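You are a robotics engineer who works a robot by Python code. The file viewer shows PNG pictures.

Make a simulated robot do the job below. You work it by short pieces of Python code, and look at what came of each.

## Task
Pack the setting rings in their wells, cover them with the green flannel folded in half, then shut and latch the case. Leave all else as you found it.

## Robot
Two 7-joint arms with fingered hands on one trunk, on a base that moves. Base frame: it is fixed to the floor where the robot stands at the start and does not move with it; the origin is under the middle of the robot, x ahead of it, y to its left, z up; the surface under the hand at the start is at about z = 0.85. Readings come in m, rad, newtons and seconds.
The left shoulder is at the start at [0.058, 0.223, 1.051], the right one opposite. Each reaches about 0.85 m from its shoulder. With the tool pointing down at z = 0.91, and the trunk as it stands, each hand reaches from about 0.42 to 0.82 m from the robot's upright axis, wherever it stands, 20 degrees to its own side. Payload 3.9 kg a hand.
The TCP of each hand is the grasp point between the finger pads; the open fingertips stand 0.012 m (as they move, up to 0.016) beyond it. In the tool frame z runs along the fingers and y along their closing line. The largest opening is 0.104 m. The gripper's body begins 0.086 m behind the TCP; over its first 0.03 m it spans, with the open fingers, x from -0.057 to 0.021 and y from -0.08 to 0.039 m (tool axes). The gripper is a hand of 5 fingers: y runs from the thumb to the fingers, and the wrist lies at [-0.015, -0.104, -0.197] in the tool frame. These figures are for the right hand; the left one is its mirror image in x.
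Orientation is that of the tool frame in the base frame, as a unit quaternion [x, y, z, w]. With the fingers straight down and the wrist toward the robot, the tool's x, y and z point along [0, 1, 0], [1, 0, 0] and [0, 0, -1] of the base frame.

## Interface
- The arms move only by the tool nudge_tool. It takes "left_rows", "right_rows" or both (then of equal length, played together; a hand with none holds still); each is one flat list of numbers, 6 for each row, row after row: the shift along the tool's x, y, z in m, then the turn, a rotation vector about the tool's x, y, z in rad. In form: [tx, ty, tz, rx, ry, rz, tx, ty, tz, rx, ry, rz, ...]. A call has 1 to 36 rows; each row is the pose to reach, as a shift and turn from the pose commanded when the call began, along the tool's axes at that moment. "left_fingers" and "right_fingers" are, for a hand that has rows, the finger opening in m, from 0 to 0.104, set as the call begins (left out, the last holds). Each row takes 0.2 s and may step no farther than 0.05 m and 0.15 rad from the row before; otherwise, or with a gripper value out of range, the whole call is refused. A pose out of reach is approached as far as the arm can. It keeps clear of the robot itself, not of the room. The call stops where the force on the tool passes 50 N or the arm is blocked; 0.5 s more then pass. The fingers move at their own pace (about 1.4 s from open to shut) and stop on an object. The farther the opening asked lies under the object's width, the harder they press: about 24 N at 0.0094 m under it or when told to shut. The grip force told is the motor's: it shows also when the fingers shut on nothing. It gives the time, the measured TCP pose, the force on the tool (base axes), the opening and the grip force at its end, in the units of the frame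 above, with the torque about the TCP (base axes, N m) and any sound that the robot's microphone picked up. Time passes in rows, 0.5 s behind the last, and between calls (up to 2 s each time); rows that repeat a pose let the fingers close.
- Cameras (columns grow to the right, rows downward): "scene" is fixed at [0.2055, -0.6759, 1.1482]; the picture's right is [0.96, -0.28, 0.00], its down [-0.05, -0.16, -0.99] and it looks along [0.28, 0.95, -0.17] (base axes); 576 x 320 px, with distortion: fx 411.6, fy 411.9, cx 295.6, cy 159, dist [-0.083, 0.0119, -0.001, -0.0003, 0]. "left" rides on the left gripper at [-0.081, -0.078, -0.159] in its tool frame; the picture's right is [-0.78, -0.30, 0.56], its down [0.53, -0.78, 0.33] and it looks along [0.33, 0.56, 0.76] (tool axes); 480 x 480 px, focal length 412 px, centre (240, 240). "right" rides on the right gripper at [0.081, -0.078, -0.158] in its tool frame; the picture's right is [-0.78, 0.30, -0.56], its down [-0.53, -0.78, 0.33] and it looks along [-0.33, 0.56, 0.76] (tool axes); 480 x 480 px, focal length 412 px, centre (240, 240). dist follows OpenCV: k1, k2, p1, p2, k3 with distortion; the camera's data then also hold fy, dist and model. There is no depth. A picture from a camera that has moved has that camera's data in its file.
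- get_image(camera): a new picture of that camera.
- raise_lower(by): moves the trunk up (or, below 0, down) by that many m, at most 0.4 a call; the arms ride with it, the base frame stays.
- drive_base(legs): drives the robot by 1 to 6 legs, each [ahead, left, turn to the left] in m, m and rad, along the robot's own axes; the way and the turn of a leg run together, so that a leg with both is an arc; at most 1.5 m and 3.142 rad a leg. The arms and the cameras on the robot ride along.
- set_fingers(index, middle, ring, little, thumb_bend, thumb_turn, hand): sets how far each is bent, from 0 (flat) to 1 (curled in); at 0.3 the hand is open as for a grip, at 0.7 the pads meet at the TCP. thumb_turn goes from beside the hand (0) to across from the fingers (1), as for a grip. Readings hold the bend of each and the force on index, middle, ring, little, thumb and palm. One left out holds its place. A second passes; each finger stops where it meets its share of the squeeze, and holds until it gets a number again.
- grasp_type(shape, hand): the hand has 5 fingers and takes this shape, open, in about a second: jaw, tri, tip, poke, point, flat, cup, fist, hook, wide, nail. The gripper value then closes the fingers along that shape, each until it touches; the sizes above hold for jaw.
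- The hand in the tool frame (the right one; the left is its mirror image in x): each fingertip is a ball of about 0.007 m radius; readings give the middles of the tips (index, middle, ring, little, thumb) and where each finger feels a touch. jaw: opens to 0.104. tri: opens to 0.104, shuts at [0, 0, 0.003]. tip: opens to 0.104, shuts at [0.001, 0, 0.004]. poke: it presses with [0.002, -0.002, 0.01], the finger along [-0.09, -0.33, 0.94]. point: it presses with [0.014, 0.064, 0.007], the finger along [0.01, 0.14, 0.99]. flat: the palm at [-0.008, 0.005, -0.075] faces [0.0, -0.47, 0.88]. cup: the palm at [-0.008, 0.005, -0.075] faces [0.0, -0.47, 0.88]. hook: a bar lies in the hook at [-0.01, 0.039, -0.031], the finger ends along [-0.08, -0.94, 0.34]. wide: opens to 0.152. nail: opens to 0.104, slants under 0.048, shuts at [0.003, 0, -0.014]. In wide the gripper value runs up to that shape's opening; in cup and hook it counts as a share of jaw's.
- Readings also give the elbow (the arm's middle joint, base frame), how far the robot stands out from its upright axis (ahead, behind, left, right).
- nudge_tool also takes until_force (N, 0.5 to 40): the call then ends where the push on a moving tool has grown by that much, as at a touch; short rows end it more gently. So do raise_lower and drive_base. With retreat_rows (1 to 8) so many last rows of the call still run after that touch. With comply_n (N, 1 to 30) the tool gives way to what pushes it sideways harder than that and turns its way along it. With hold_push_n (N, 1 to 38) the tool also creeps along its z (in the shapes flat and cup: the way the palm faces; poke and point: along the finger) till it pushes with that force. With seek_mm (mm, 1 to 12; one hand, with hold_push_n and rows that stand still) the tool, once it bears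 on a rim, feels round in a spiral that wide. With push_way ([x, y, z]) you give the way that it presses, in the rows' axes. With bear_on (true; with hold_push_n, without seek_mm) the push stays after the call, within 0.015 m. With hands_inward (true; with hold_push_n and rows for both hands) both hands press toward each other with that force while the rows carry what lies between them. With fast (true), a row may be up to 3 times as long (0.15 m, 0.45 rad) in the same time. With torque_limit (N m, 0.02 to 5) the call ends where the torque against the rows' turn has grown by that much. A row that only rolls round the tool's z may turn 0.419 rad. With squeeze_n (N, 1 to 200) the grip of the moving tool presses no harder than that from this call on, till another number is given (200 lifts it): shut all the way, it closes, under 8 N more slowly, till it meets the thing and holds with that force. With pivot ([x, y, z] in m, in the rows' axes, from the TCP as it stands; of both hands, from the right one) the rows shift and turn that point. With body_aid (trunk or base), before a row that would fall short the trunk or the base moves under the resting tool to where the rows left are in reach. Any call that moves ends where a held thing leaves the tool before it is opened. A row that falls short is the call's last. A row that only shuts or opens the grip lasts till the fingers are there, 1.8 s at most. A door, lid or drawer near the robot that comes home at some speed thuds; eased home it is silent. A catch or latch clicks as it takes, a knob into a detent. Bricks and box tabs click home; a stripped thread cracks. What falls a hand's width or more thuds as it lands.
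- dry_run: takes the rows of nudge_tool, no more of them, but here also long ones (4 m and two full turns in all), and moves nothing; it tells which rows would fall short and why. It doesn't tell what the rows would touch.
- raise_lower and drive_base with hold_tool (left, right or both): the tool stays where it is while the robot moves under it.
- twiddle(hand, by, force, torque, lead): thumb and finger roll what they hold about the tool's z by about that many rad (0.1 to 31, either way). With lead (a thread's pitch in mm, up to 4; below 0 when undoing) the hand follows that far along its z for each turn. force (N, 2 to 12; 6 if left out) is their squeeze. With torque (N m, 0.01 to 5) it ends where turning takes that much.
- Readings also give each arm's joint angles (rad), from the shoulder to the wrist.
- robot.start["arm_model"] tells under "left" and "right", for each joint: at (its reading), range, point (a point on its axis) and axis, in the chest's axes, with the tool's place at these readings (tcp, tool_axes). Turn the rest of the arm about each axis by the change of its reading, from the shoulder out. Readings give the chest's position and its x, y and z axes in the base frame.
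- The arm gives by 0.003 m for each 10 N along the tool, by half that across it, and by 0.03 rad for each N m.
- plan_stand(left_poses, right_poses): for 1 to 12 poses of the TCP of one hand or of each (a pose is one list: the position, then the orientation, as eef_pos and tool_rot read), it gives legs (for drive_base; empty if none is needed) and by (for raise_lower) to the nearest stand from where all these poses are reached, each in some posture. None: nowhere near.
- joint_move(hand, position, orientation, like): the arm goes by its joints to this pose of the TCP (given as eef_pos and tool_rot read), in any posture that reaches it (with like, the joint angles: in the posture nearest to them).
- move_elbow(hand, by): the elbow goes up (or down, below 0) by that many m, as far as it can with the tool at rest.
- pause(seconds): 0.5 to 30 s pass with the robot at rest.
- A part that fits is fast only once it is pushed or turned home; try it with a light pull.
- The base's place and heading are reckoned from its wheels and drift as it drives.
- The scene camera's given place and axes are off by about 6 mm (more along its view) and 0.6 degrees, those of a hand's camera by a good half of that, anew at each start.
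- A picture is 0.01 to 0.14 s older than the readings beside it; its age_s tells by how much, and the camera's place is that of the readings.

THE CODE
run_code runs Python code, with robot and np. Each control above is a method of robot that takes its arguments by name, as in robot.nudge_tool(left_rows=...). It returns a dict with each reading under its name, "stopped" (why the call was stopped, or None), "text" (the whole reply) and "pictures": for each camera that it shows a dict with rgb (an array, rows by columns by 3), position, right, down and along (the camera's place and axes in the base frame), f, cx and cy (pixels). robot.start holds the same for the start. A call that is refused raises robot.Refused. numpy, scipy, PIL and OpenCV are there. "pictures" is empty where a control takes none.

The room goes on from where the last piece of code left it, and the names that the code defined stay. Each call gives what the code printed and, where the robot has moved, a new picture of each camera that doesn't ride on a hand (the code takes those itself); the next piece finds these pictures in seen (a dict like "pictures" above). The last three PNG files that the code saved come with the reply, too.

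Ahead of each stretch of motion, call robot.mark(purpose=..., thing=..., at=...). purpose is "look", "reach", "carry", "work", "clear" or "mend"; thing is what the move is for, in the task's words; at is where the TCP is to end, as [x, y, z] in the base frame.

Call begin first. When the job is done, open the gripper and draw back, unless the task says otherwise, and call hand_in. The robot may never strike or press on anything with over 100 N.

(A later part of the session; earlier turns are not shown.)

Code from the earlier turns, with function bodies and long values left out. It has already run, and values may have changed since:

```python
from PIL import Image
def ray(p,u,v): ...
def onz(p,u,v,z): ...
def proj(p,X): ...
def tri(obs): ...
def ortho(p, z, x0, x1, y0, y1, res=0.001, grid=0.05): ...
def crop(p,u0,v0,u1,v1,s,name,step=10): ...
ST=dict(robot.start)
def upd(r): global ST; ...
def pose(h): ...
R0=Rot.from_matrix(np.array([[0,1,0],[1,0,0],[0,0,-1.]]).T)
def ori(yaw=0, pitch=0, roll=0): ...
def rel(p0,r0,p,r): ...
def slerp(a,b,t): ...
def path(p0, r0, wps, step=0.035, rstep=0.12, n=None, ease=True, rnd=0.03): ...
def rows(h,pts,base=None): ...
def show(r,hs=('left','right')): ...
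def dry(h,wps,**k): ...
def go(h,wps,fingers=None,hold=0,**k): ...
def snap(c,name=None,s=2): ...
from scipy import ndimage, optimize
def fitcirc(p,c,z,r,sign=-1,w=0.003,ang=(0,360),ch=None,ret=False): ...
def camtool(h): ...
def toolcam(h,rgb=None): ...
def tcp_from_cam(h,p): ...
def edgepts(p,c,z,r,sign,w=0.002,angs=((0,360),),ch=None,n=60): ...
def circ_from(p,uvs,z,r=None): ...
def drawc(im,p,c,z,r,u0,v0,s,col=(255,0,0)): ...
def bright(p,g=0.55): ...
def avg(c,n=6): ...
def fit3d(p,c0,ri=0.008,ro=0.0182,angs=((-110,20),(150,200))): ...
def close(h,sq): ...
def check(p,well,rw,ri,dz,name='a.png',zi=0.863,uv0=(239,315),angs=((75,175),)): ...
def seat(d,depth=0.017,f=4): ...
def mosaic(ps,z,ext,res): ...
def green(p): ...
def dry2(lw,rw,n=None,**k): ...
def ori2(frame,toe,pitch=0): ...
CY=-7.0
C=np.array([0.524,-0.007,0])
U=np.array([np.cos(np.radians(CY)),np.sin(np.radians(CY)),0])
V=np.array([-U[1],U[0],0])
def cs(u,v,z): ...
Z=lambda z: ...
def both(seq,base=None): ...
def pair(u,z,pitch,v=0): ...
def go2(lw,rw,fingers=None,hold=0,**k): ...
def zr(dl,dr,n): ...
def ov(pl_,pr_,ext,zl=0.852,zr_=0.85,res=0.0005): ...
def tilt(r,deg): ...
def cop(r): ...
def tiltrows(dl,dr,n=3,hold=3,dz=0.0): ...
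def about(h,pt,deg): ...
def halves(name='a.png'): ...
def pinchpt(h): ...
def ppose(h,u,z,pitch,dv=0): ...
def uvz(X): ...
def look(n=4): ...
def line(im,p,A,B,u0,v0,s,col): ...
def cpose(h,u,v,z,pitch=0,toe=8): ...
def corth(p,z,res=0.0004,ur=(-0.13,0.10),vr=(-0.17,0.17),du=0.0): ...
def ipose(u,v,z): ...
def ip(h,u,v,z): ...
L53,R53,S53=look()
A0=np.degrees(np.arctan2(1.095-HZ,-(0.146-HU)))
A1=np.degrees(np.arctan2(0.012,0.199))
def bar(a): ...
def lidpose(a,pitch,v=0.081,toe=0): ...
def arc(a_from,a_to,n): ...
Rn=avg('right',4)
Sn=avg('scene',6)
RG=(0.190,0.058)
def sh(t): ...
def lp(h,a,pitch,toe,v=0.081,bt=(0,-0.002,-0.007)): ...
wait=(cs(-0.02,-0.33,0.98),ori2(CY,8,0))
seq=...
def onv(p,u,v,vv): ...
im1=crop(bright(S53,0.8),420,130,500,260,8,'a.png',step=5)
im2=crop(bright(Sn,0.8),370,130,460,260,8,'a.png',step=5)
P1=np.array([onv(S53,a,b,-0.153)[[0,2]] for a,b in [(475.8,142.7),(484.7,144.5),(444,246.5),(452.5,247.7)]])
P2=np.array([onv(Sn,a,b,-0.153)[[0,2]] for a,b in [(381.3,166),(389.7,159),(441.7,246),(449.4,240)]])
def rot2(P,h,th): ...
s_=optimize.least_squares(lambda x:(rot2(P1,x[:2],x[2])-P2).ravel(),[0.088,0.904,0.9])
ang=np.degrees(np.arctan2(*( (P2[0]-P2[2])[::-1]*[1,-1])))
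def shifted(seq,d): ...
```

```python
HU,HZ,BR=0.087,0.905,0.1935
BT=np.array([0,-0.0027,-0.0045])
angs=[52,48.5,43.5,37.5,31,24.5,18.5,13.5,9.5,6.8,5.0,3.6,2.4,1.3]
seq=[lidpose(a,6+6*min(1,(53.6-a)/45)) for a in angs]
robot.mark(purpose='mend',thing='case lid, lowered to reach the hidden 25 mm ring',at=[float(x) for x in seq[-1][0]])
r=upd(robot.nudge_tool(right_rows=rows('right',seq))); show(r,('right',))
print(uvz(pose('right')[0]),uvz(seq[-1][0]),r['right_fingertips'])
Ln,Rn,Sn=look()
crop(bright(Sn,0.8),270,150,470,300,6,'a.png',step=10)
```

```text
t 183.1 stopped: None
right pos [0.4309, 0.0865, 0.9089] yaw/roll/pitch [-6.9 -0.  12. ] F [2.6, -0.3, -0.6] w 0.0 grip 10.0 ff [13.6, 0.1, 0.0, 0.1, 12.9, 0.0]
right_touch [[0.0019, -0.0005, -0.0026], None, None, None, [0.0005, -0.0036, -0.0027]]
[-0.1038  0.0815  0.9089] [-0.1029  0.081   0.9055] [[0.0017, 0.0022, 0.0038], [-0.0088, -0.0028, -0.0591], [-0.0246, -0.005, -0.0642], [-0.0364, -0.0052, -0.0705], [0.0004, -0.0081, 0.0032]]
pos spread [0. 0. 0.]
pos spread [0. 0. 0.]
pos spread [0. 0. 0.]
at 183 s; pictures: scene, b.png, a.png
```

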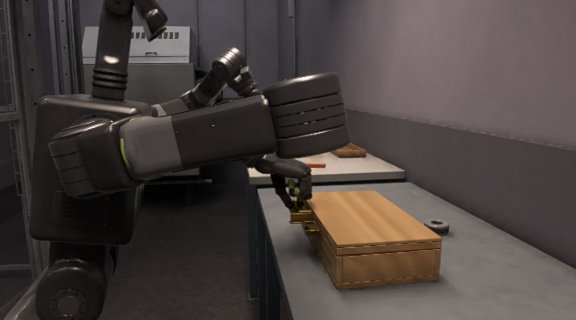

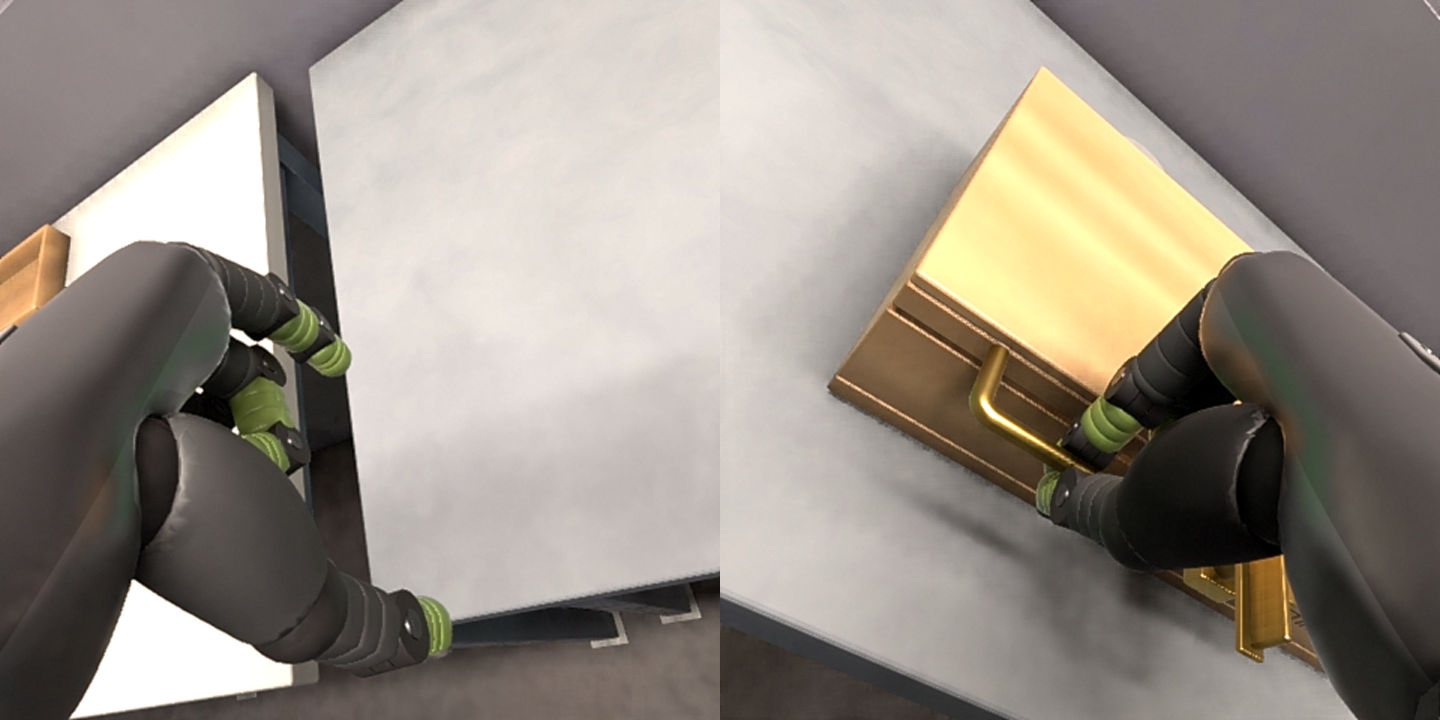

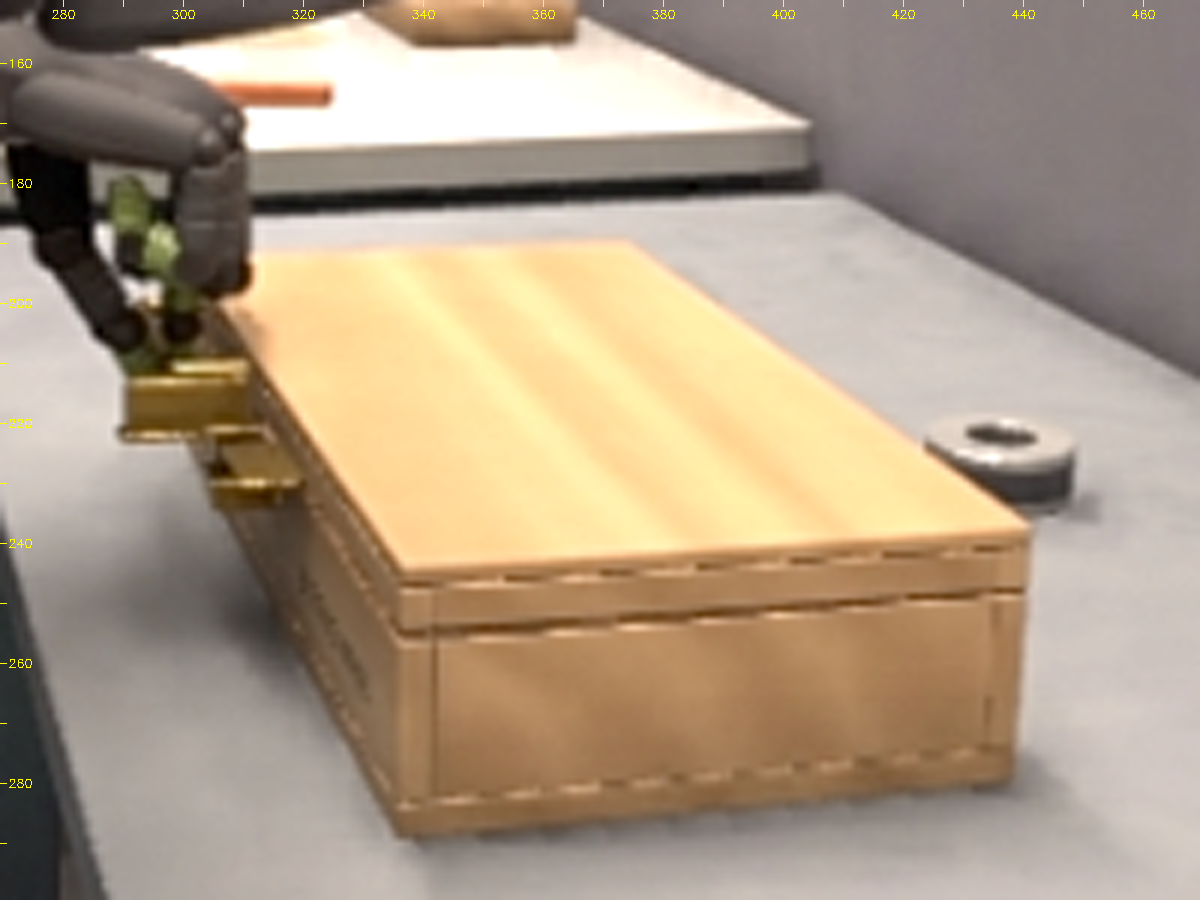

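```python
p,R_=pose('right')
robot.mark(purpose='clear',thing='case lid handle',at=[float(x) for x in p+Z(0.05)])
q=p-0.002*U-Z(0.002)
r=upd(robot.nudge_tool(right_rows=rows('right',[(p-Z(0.002),R_),(q,R_),(q,R_)]),right_fingers=0.010)); show(r,('right',)); print(r['right_fingertips'],uvz(pose('right')[0]))
if np.linalg.norm(r['right_wrist_force'])<3 and r['right_width']>0.007:
    p,R_=pose('right')
    r=go('right',[(p+Z(0.05)-0.002*U,R_)],n=4); print(uvz(pose('right')[0]))
Ln,Rn,Sn=look()
crop(bright(Sn,0.8),270,150,470,300,6,'a.png',step=10)
```

```text
t 184.2 stopped: None
right pos [0.4261, 0.0863, 0.9041] yaw/roll/pitch [-6.6 -0.1 11.9] F [-8.4, 1.5, -0.7] w 0.0089 grip 0.1 ff [8.0, 0.1, 0.0, 0.0, 0.0, 0.0]
right_touch [[0.003, 0.0265, -0.0135], None, None, None, None]
[[0.0011, 0.0077, 0.0032], [-0.0092, -0.0039, -0.052], [-0.0246, -0.0074, -0.0597], [-0.036, -0.008, -0.0672], [0.0012, -0.0141, 0.0031]] [-0.1085  0.0807  0.9041]
pos spread [0. 0. 0.]
pos spread [0. 0. 0.]
pos spread [0. 0. 0.]
at 184 s; pictures: scene, b.png, a.png
```

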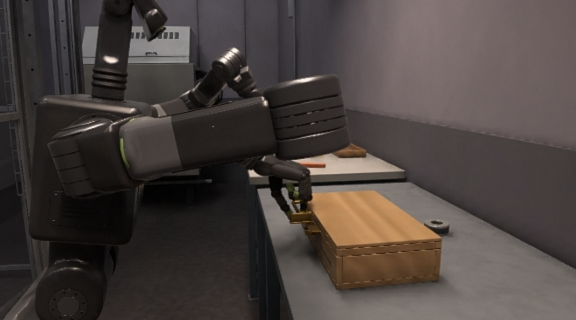

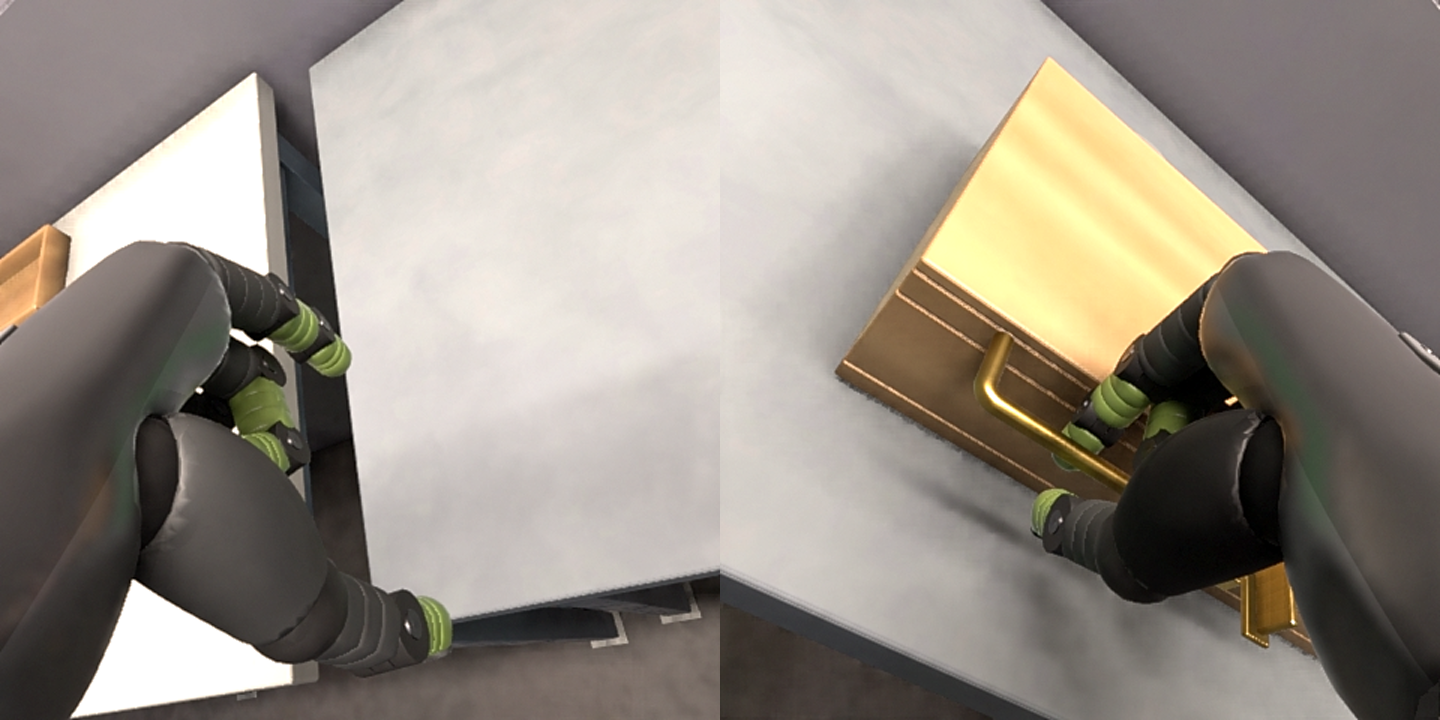

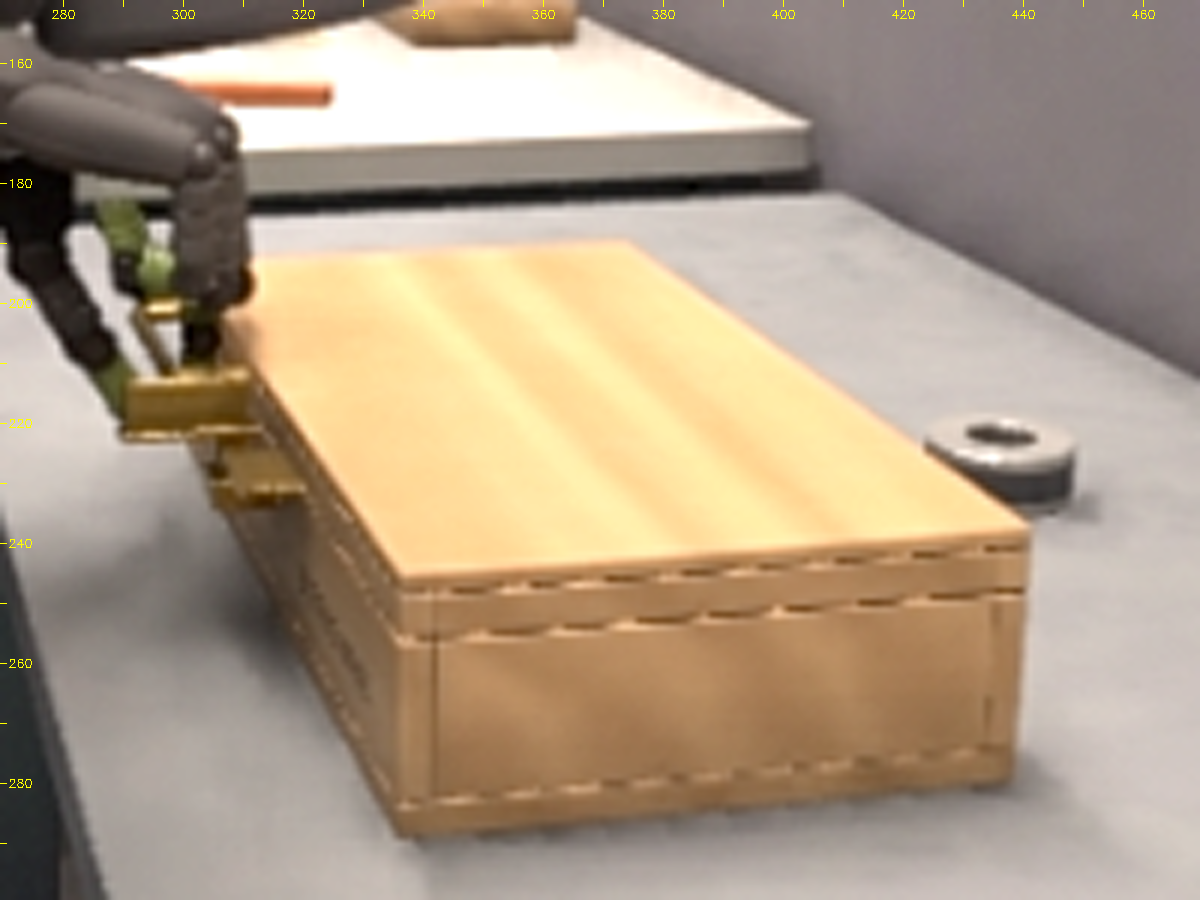

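```python
IT3=np.array([0.001,0.0095,0.0035])
def ipose3(u,z,pitch,v=0.0815,toe=0,it=IT3):
    Rr=ori2(CY,toe,pitch); return (cs(u,v,z)-Rr.apply(it),Rr)
p,R_=pose('right'); print(uvz(p+R_.apply(IT3)))
for pm in (20,24,28):
    ex=[ipose3(-0.0985,0.9035,12+(pm-12)*0.45),ipose3(-0.0970,0.906,12+(pm-12)*0.85),ipose3(-0.096,0.911,pm),ipose3(-0.0965,0.918,pm),ipose3(-0.099,0.928,pm),ipose3(-0.100,0.943,pm-3),ipose3(-0.097,0.962,pm-8)]
    print(pm,sh(robot.dry_run(right_rows=rows('right',ex))['text']))
Rn=avg('right',3); crop(bright(Rn),190,210,330,350,8,'a.png',step=10)
```

```text
[-0.0985  0.0817  0.9026]
20 right hand would fall short: row 3, 4, 5 (row 3: joint 4 at its end (1 is at the shoulder); short by 0.003 m and 0.035 rad; another posture of the arm reaches the last pose; with body_aid the robot looks for a place from which the rows are in reach)
24 right hand would fall short: row 2, 3, 4, 5, 6 (row 2: joint 4 at its end (1 is at the shoulder); short by 0.002 m and 0.087 rad; another posture of the arm reaches the last pose; with body_aid the robot looks for a place from which the rows are in reach)
28 right hand would fall short: row 2, 3, 4, 5, 6 (row 2: joint 4 at its end (1 is at the shoulder); short by 0.002 m and 0.14 rad; another posture of the arm reaches the last pose; with body_aid the robot looks for a place from which the rows are in reach)
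pos spread [0. 0. 0.]
at 184 s; pictures: scene, a.png
```

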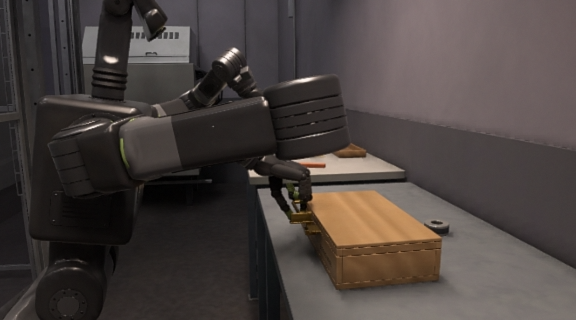

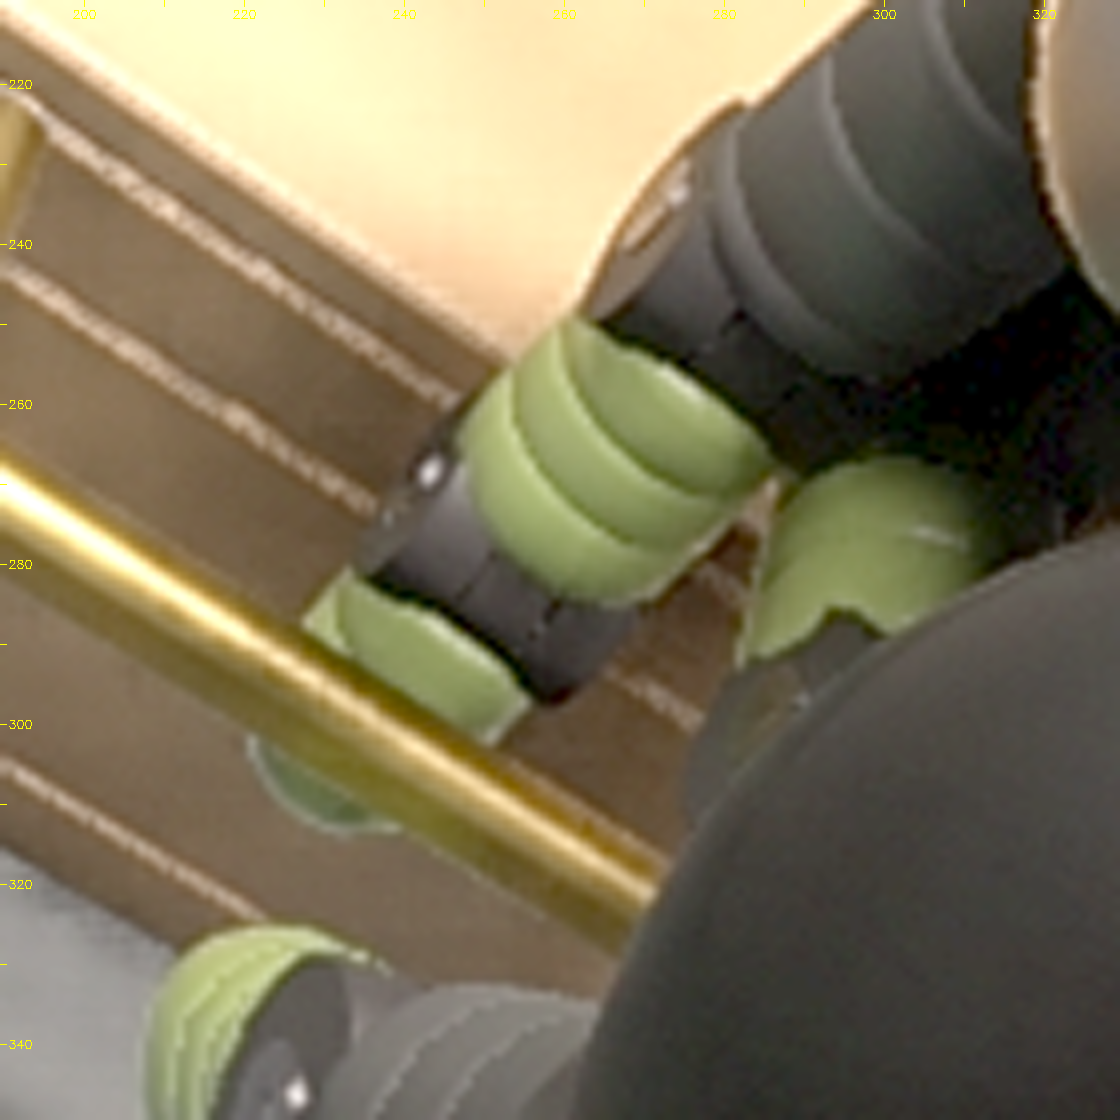

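```python
t,tr=tcp_from_cam('right',Rn); print(uvz(t))
for z in (0.908,0.911,0.914,0.917): print(z,uvz(onz(Rn,190,272.3,z)),uvz(onz(Rn,235,299.5,z)), 'lid edge',uvz(onz(Rn,215,234,z+0.011)))
tips=[t+tr.apply(ST['right_fingertips'][i]) for i in (0,4)]; print([uvz(x) for x in tips],proj(Rn,np.array(tips)))
Sn=avg('scene',6); crop(bright(Sn,0.7),275,185,325,240,18,'a.png',step=5)
print('scene bar right corner',onv(Sn,298.3,211.3,0.043),'left',onv(Sn,292.5,201,0.119),'tips',proj(Sn,np.array(tips)))
```

```text
[-0.1067  0.0804  0.907 ]
0.908 [-0.1019  0.1106  0.908 ] [-0.1013  0.0848  0.908 ] lid edge [-0.0836  0.1095  0.919 ]
0.911 [-0.1044  0.1117  0.911 ] [-0.1038  0.0865  0.911 ] lid edge [-0.0868  0.1107  0.922 ]
0.914 [-0.1069  0.1129  0.914 ] [-0.1063  0.0882  0.914 ] lid edge [-0.09   0.112  0.925]
0.917 [-0.1095  0.114   0.917 ] [-0.1089  0.0899  0.917 ] lid edge [-0.0932  0.1132  0.928 ]
[array([-0.0986,  0.0815,  0.9054]), array([-0.1199,  0.0815,  0.9011])] [[238.0894 300.4305]
 [223.6442 341.6346]]
pos spread [0. 0. 0.]
scene bar right corner [-0.1061  0.043   0.9205] left [-0.1053  0.119   0.9202] tips [[298.7169 212.8703]
 [288.1972 215.4686]]
at 184 s; pictures: a.png
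```

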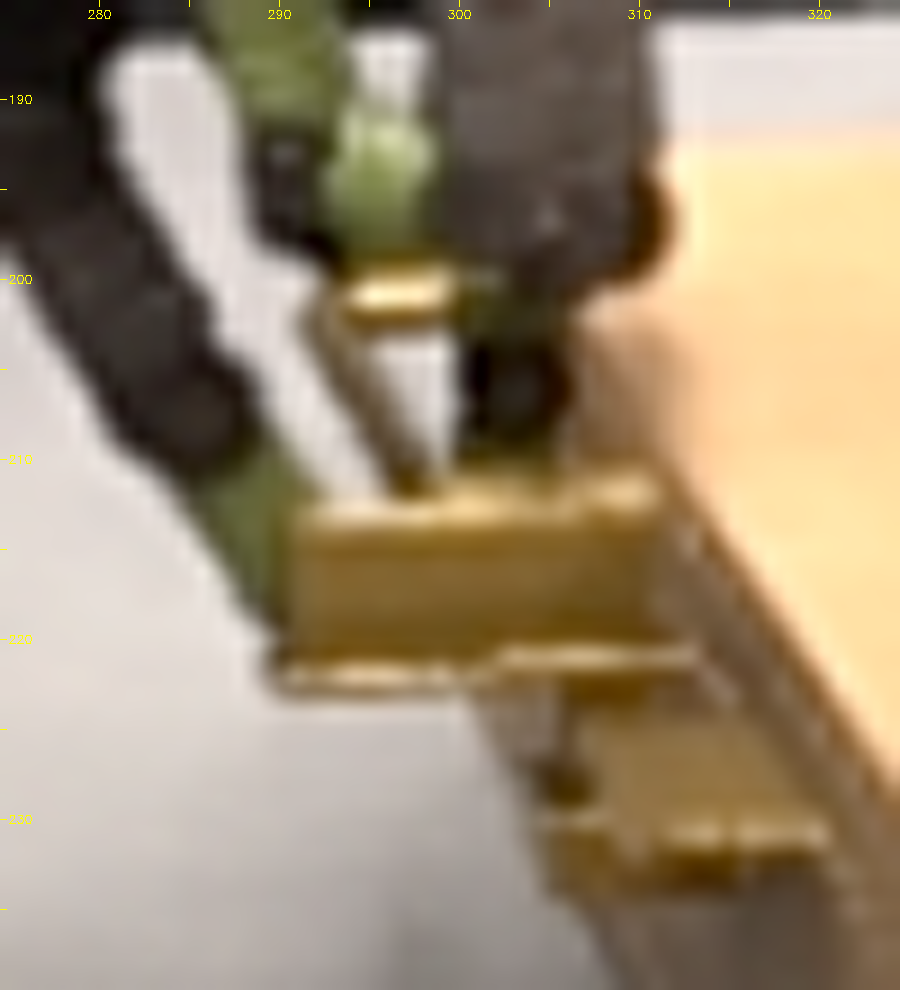

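```python
ex=[ipose3(-0.1005,0.903,14.5),ipose3(-0.1005,0.906,16),ipose3(-0.0995,0.911,16),ipose3(-0.098,0.917,16),ipose3(-0.0985,0.926,15.5),ipose3(-0.100,0.943,14),ipose3(-0.097,0.962,11)]
print(sh(robot.dry_run(right_rows=rows('right',ex))['text']))
robot.mark(purpose='clear',thing='case lid handle',at=[float(x) for x in ex[-1][0]])
r=upd(robot.nudge_tool(right_rows=rows('right',ex))); show(r,('right',)); print(uvz(pose('right')[0]),uvz(ex[-1][0]))
Ln,Rn,Sn=look()
crop(bright(Sn,0.8),270,150,470,300,6,'a.png',step=10)
```

```text
every row is in reach
t 186.3 stopped: None
right pos [0.4312, 0.0877, 0.9637] yaw/roll/pitch [-7.2 -0.2 11.2] F [0.4, -0.3, -0.3] w 0.0104 grip 0.1 ff [0.0, 0.0, 0.1, 0.0, 0.0, 0.0]
heard thud
[-0.1036  0.0827  0.9637] [-0.107   0.0805  0.9636]
pos spread [0. 0. 0.]
pos spread [0. 0. 0.]
pos spread [0. 0. 0.]
at 186 s; pictures: scene, b.png, a.png
```

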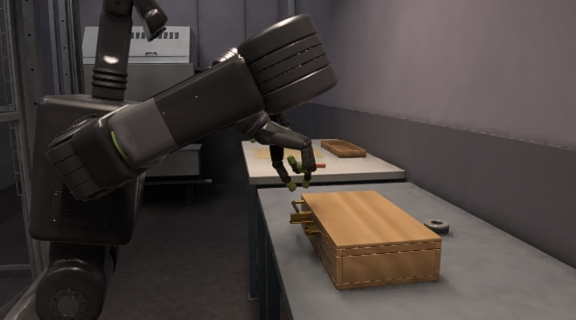

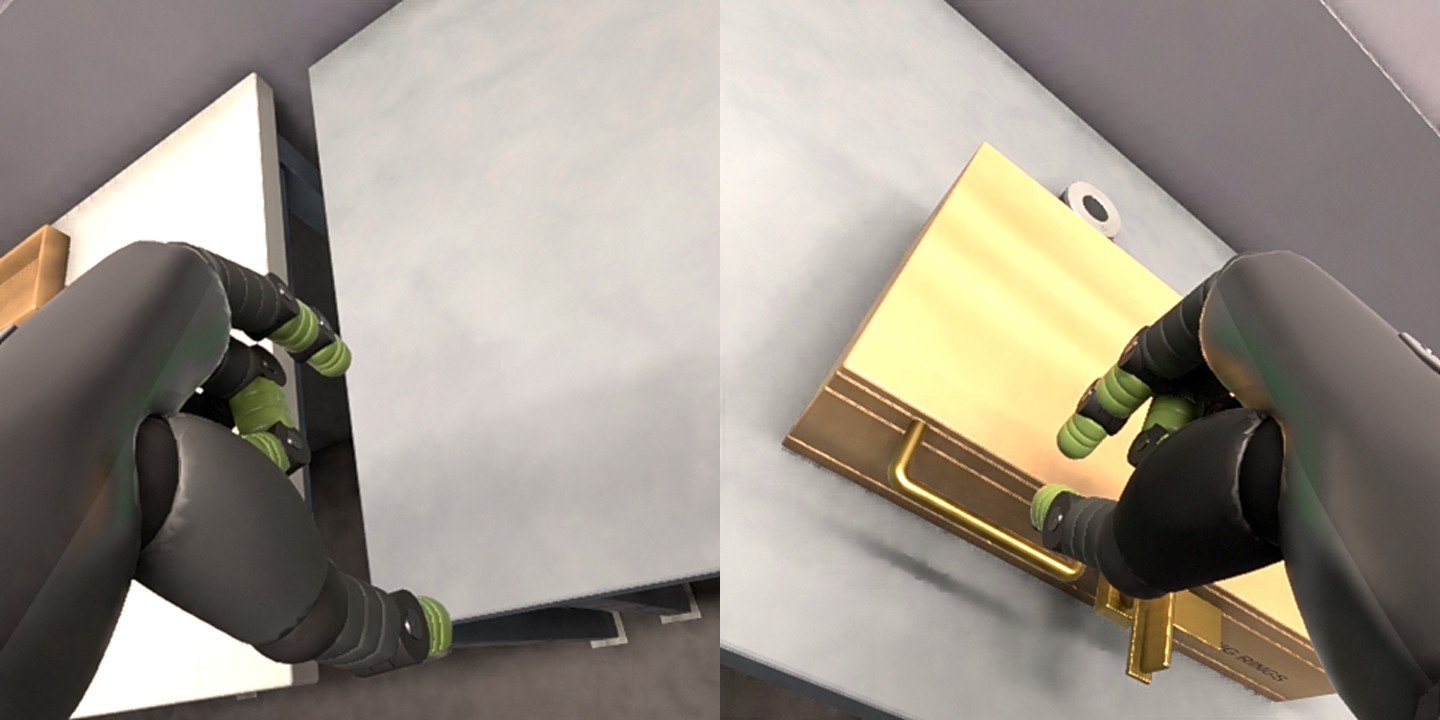

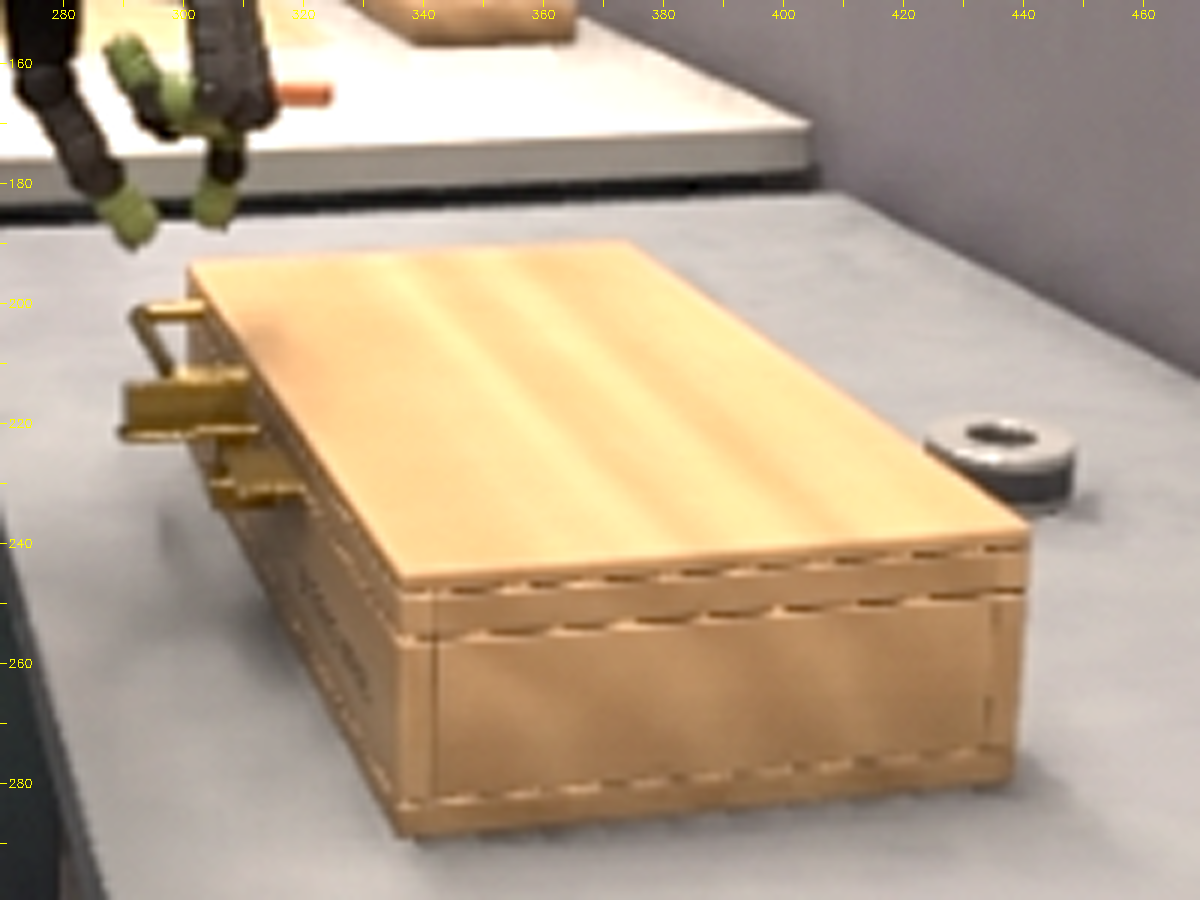

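```python
Rg=ori2(CY,5,0)
hv=cs(0.189,0.058,0.912)-Rg.apply([-0.0025,0,0])
robot.mark(purpose='reach',thing='25 mm setting ring',at=[float(x) for x in hv-Z(0.044)])
r=upd(robot.grasp_type(shape='tri',hand='right')); show(r,('right',))
r=go('right',[(cs(0.0,0.07,0.975),ori2(CY,2,6)),(cs(0.16,0.06,0.972),ori2(CY,5,0)),(hv,Rg)],fingers=0.074,rnd=0.03)
print(uvz(pose('right')[0]),uvz(hv),r['right_fingertips'])
Rn=avg('right',3); Sn=avg('scene',4); R60=Rn
t,tr=tcp_from_cam('right',Rn); print('tcp cam',uvz(t))
crop(bright(Rn),110,200,330,420,5,'a.png',step=10)
crop(bright(Sn,0.8),380,160,480,250,10,'b.png',step=5)
```

```text
t 187.2 stopped: None
right pos [0.4309, 0.0876, 0.9635] yaw/roll/pitch [-7.2 -0.2 11.2] F [0.4, -0.5, -0.7] w 0.094 grip 0.0 ff [0.0, 0.0, 0.1, 0.0, 0.1, 0.0]
t 190.2 stopped: None
right pos [0.7175, 0.0275, 0.9142] yaw/roll/pitch [-1.9  0.2  0.2] F [0.3, -0.6, 0.3] w 0.0747 grip 0.0 ff [0.1, 0.0, 0.1, 0.0, 0.2, 0.0]
[0.1879 0.0578 0.9142] [0.1888 0.0605 0.912 ] [[0.0078, 0.0435, 0.0046], [-0.0088, 0.044, 0.0036], [-0.0251, -0.007, -0.0551], [-0.0358, -0.0083, -0.0612], [0.0001, -0.0449, 0.0027]]
pos spread [0. 0. 0.]
pos spread [0. 0. 0.]
tcp cam [0.1899 0.0584 0.9132]
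at 190 s; pictures: scene, a.png, b.png
```

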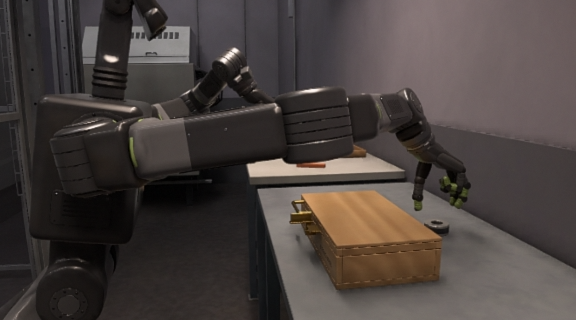

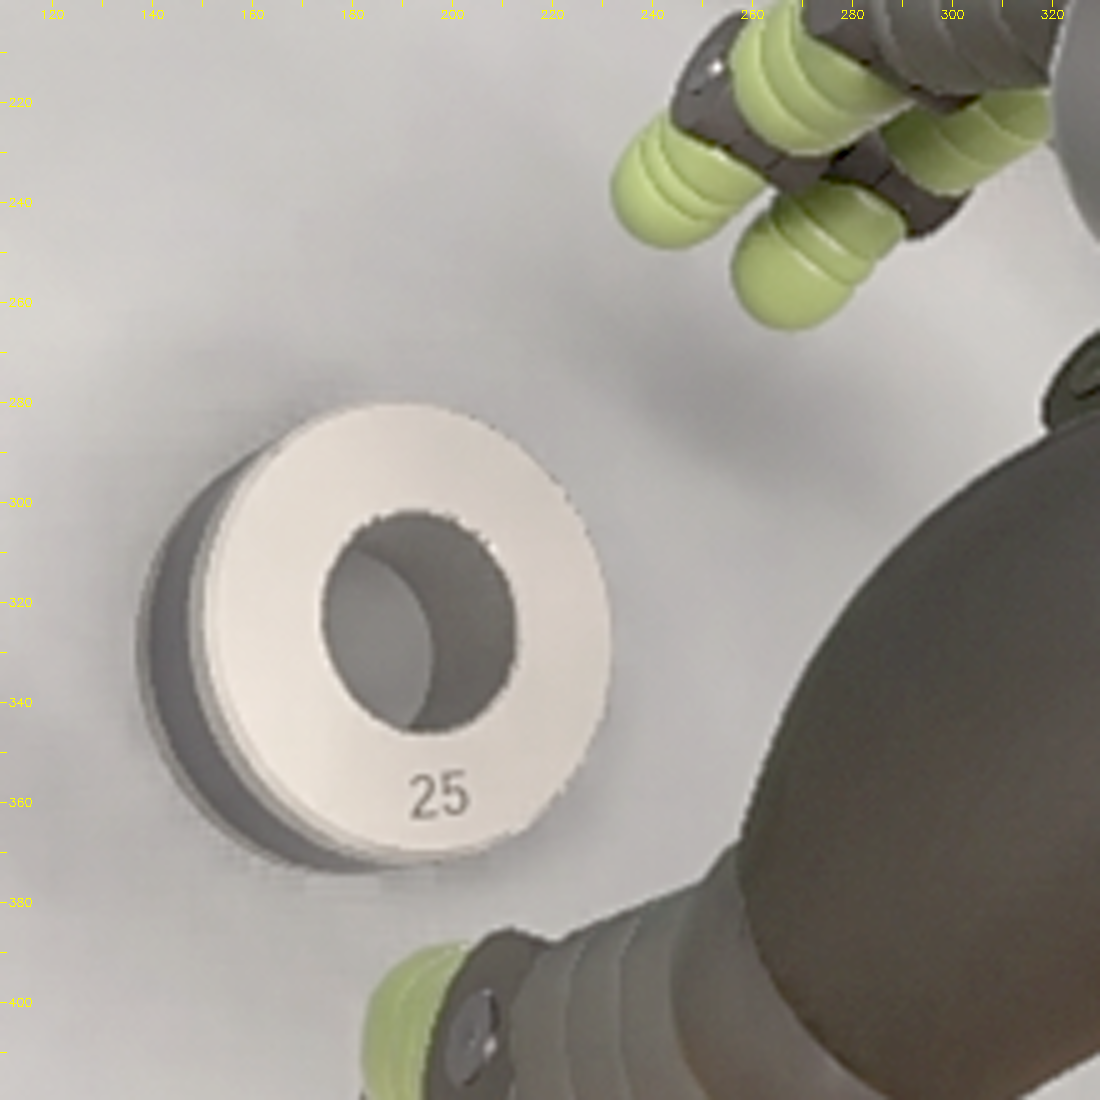

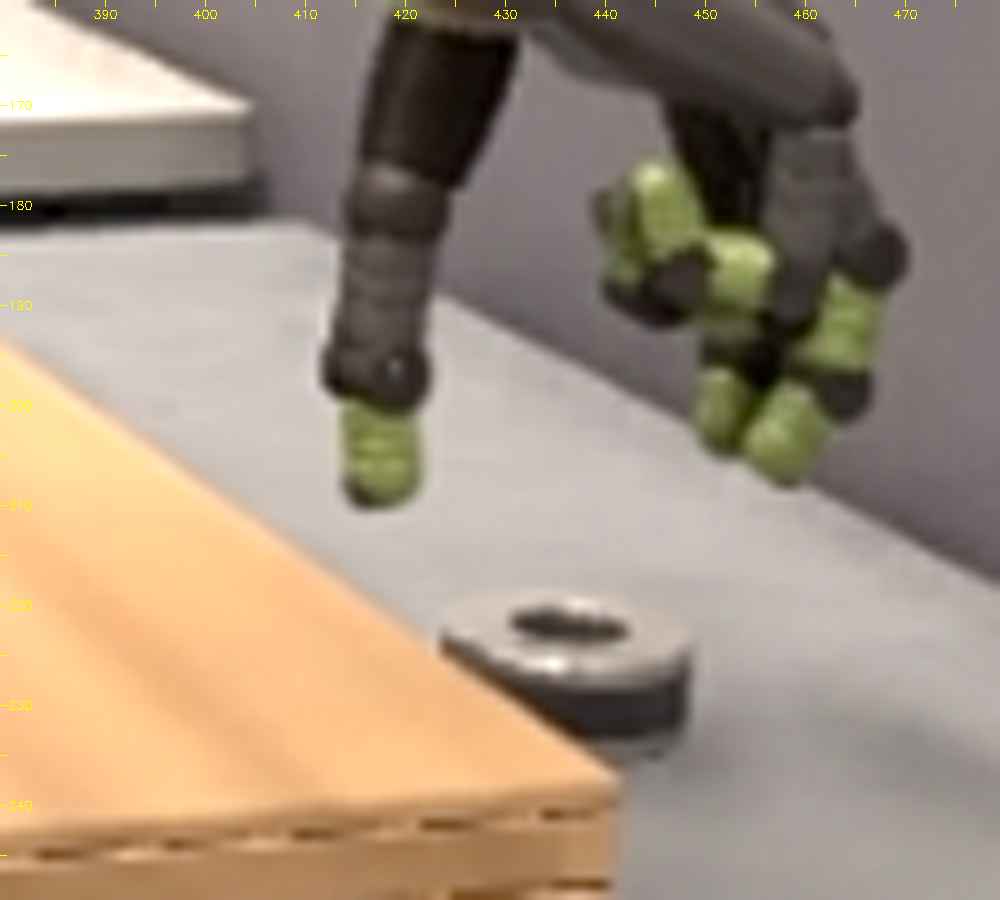

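```python
for zt in (0.864,0.867,0.870,0.873):
    c,rb,e=fitcirc(bright(Rn),onz(Rn,193.5,324,zt)[:2],zt,0.0125,sign=1,w=0.0025); print(zt,uvz(np.r_[c,zt]),rb,e,'tool',tr.inv().apply(np.r_[c,zt]-t))
tips=[t+tr.apply(ST['right_fingertips'][i]) for i in (0,1,4)]; print(proj(Rn,np.array(tips)),proj(Sn,np.array(tips)))
print(tri([(Sn,436.3,222),(Rn,193.5,324)]), tri([(Sn,457.5,204.3),(Rn,267.5,254)]),tips[1])
# earlier grasps for comparison
for n_,uv0,ri,zs in (('R15',(172,331),0.015,(0.864,0.867,0.870)),('R16',(234,323),0.015,(0.867,0.870)),('R19',(232,322),0.015,(0.880,0.883))):
    P_=globals()[n_]; t_,tr_=tcp_from_cam('right',P_)
    for zt in zs:
        c,rb,e=fitcirc(bright(P_),onz(P_,*uv0,zt)[:2],zt,ri,sign=1,w=0.003); print(n_,zt,uvz(np.r_[c,zt]),round(rb,5),round(e,5),'tool',tr_.inv().apply(np.r_[c,zt]-t_))
```

```text
0.864 [0.1952 0.0584 0.864 ] 0.012468447226011663 0.00012431114332415658 tool [-0.0005  0.0052  0.0492]
0.867 [0.1939 0.0595 0.867 ] 0.01228429080559622 0.00012284384803101182 tool [0.0007 0.004  0.0462]
0.87 [0.1926 0.0606 0.87  ] 0.01210549451729545 0.00012368894919717512 tool [0.0019 0.0027 0.0432]
0.873 [0.1912 0.0617 0.873 ] 0.01192893457993919 0.00012207228912582656 tool [0.0031 0.0015 0.0402]
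[[247.0186 236.6394]
 [272.0523 251.8256]
 [202.4371 411.2468]] [[452.4744 204.78  ]
 [457.4559 206.3917]
 [417.9204 208.2162]]
(array([0.7216, 0.0311, 0.875 ]), [0.0014, 0.0014]) (array([0.7618, 0.0192, 0.9121]), [0.0028, 0.0028]) [0.7632 0.0174 0.9097]
R15 0.864 [-0.08  -0.298  0.864] 0.01516 2e-05 tool [-0.0013  0.0034  0.0761]
R15 0.867 [-0.0805 -0.2966  0.867 ] 0.01497 0.00014 tool [-0.0003  0.0023  0.0731]
R15 0.87 [-0.081  -0.2952  0.87  ] 0.01478 0.00014 tool [0.0008 0.0013 0.0701]
R16 0.867 [-0.0799 -0.2957  0.867 ] 0.01471 0.00014 tool [-0.0004 -0.004   0.0012]
R16 0.87 [-0.0808 -0.2938  0.87  ] 0.01444 0.00014 tool [ 0.0012 -0.0054 -0.0018]
R19 0.88 [ 0.0078 -0.0967  0.88  ] 0.0147 0.00014 tool [-0.0007 -0.005   0.0014]
R19 0.883 [ 0.0064 -0.0951  0.883 ] 0.01442 0.00014 tool [ 0.0009 -0.0064 -0.0016]
at 190 s; pictures: none, as the robot has not moved
```

```python
p,R_=pose('right')
g=p+R_.apply([0,0.0015,0])-Z(0.046)
robot.mark(purpose='reach',thing='25 mm setting ring',at=[float(x) for x in g])
r=go('right',[(g,R_)],n=4)
if r['stopped'] is None and np.linalg.norm(r['right_wrist_force'])<2.5:
    r=close('right',20)
Rn=avg('right',3); Sn=avg('scene',4); R61=Rn
crop(bright(Rn),130,210,330,410,5,'a.png',step=10)
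crop(bright(Sn,0.8),380,160,480,250,10,'b.png',step=5)
```

```text
t 191.6 stopped: None
right pos [0.72, 0.0284, 0.8677] yaw/roll/pitch [-1.9  0.2  0.3] F [-0.3, 0.0, 0.2] w 0.0747 grip 0.1 ff [0.1, 0.0, 0.0, 0.1, 0.0, 0.1]
t 193.3 stopped: None
right pos [0.7202, 0.0281, 0.8675] yaw/roll/pitch [-1.9  0.2  0.3] F [1.1, -0.7, 0.3] w 0.0438 grip 19.5 ff [7.0, 8.2, 0.0, 0.0, 14.1, 0.0]
right_touch [[0.0075, 0.0247, 0.0044], [-0.0071, 0.0236, 0.0042], None, None, [-0.0002, -0.0256, 0.0029]]
[[0.009, 0.0305, 0.0035], [-0.0089, 0.0296, 0.0038], [-0.0251, -0.0067, -0.0575], [-0.0358, -0.0078, -0.0639], [-0.0006, -0.0304, 0.003]]
pos spread [0. 0. 0.]
pos spread [0. 0. 0.]
at 193 s; pictures: scene, a.png, b.png
```

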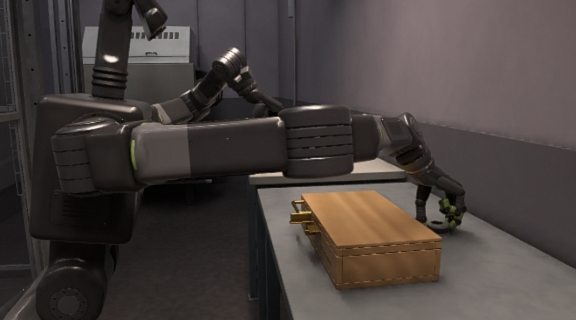

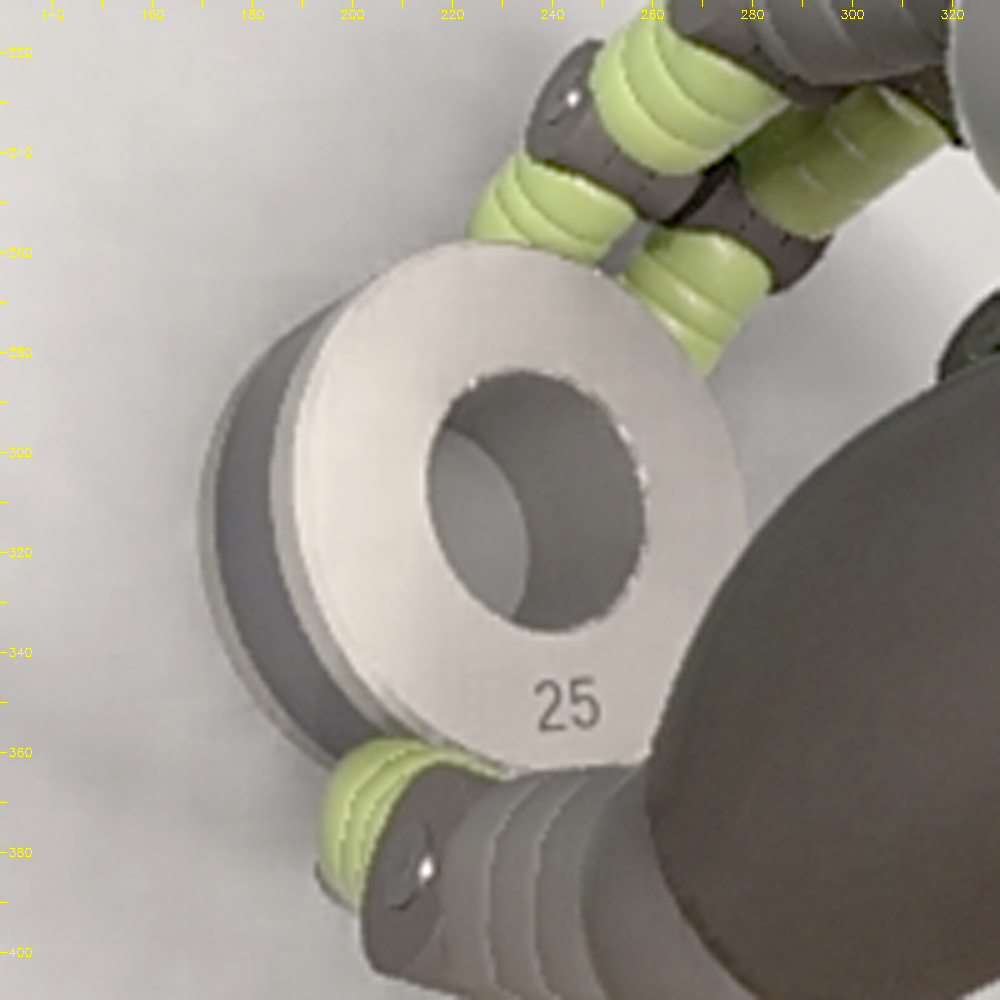

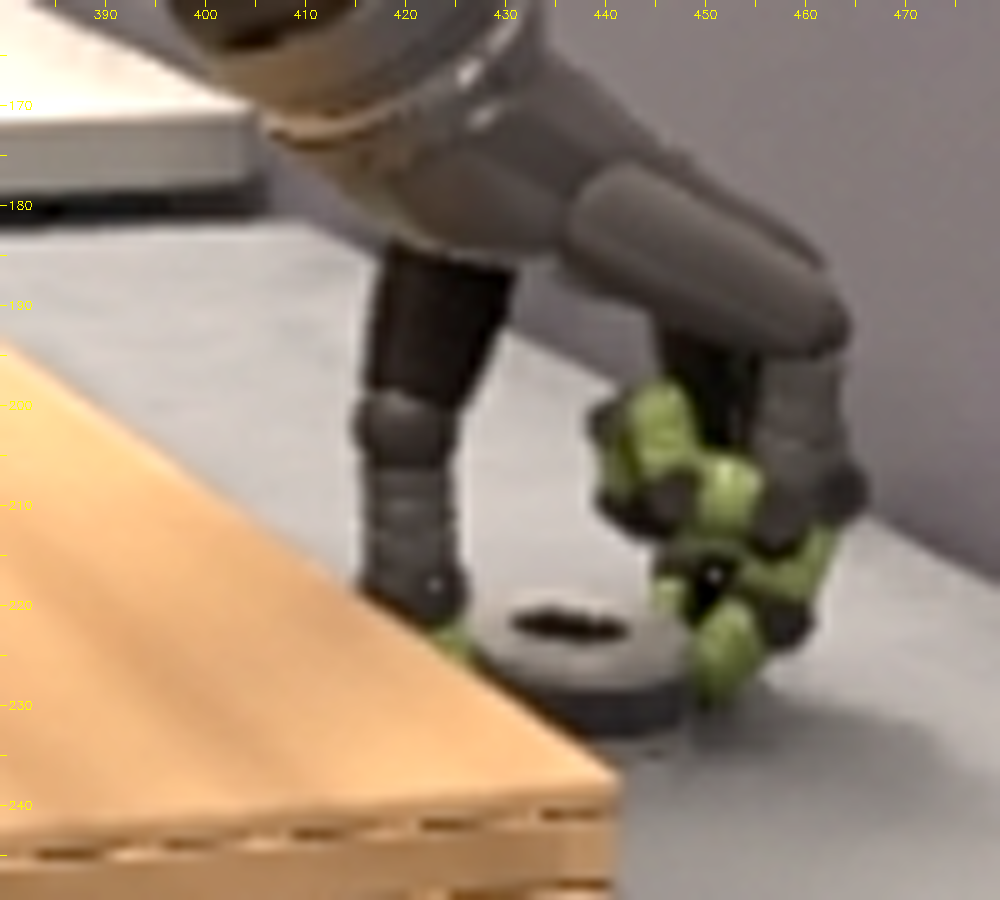

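```python
p,R_=pose('right')
robot.mark(purpose='carry',thing='25 mm setting ring',at=[float(x) for x in cs(0.006,-0.022,0.881)])
r=go('right',[(p+Z(0.06),R_),(p+Z(0.115)+np.array([-0.02,-0.03,0]),R_)],n=6)
for d in [(-0.04,-0.15),(-0.06,-0.15)]:
  for pm in (24,30,36):
    ls=[pose('left'),(cs(-0.11,0.081,0.96),ori2(CY,0,pm))]+[lp('left',a,pm+(8-pm)*(a-A1)/(A0-A1),0) for a in np.linspace(1,A0,7)]
    ls=[ls[0]]+shifted(ls[1:],d)
    rs=shifted([(cs(-0.02,-0.33,0.98),ori2(CY,8,0))]*len(ls),d)
    t=robot.dry_run(left_rows=rows('left',ls),right_rows=rows('right',rs))['text']
    print(d,pm,[x[:200] for x in t.split('\n') if 'fingertips' not in x])
```

```text
t 195.1 stopped: None
right pos [0.7009, -0.0032, 0.9797] yaw/roll/pitch [-1.9  0.2  0.3] F [0.6, -0.7, -2.3] w 0.0403 grip 19.8 ff [9.7, 10.7, 0.0, 0.1, 20.1, 0.0]
right_touch [[0.008, 0.0251, 0.0047], [-0.0076, 0.0245, 0.004], None, None, [-0.0003, -0.0271, 0.0031]]
(-0.04, -0.15) 24 ['every row is in reach']
(-0.04, -0.15) 30 ['every row is in reach']
(-0.04, -0.15) 36 ['left hand would fall short: row 2, 3 (row 2: joint 4 at its end (1 is at the shoulder); short by 0.065 m and 0.244 rad; another posture of the arm reaches the last pose; with body_aid the robot looks ']
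(-0.06, -0.15) 24 ['every row is in reach']
(-0.06, -0.15) 30 ['every row is in reach']
(-0.06, -0.15) 36 ['every row is in reach']
at 195 s; pictures: scene
```

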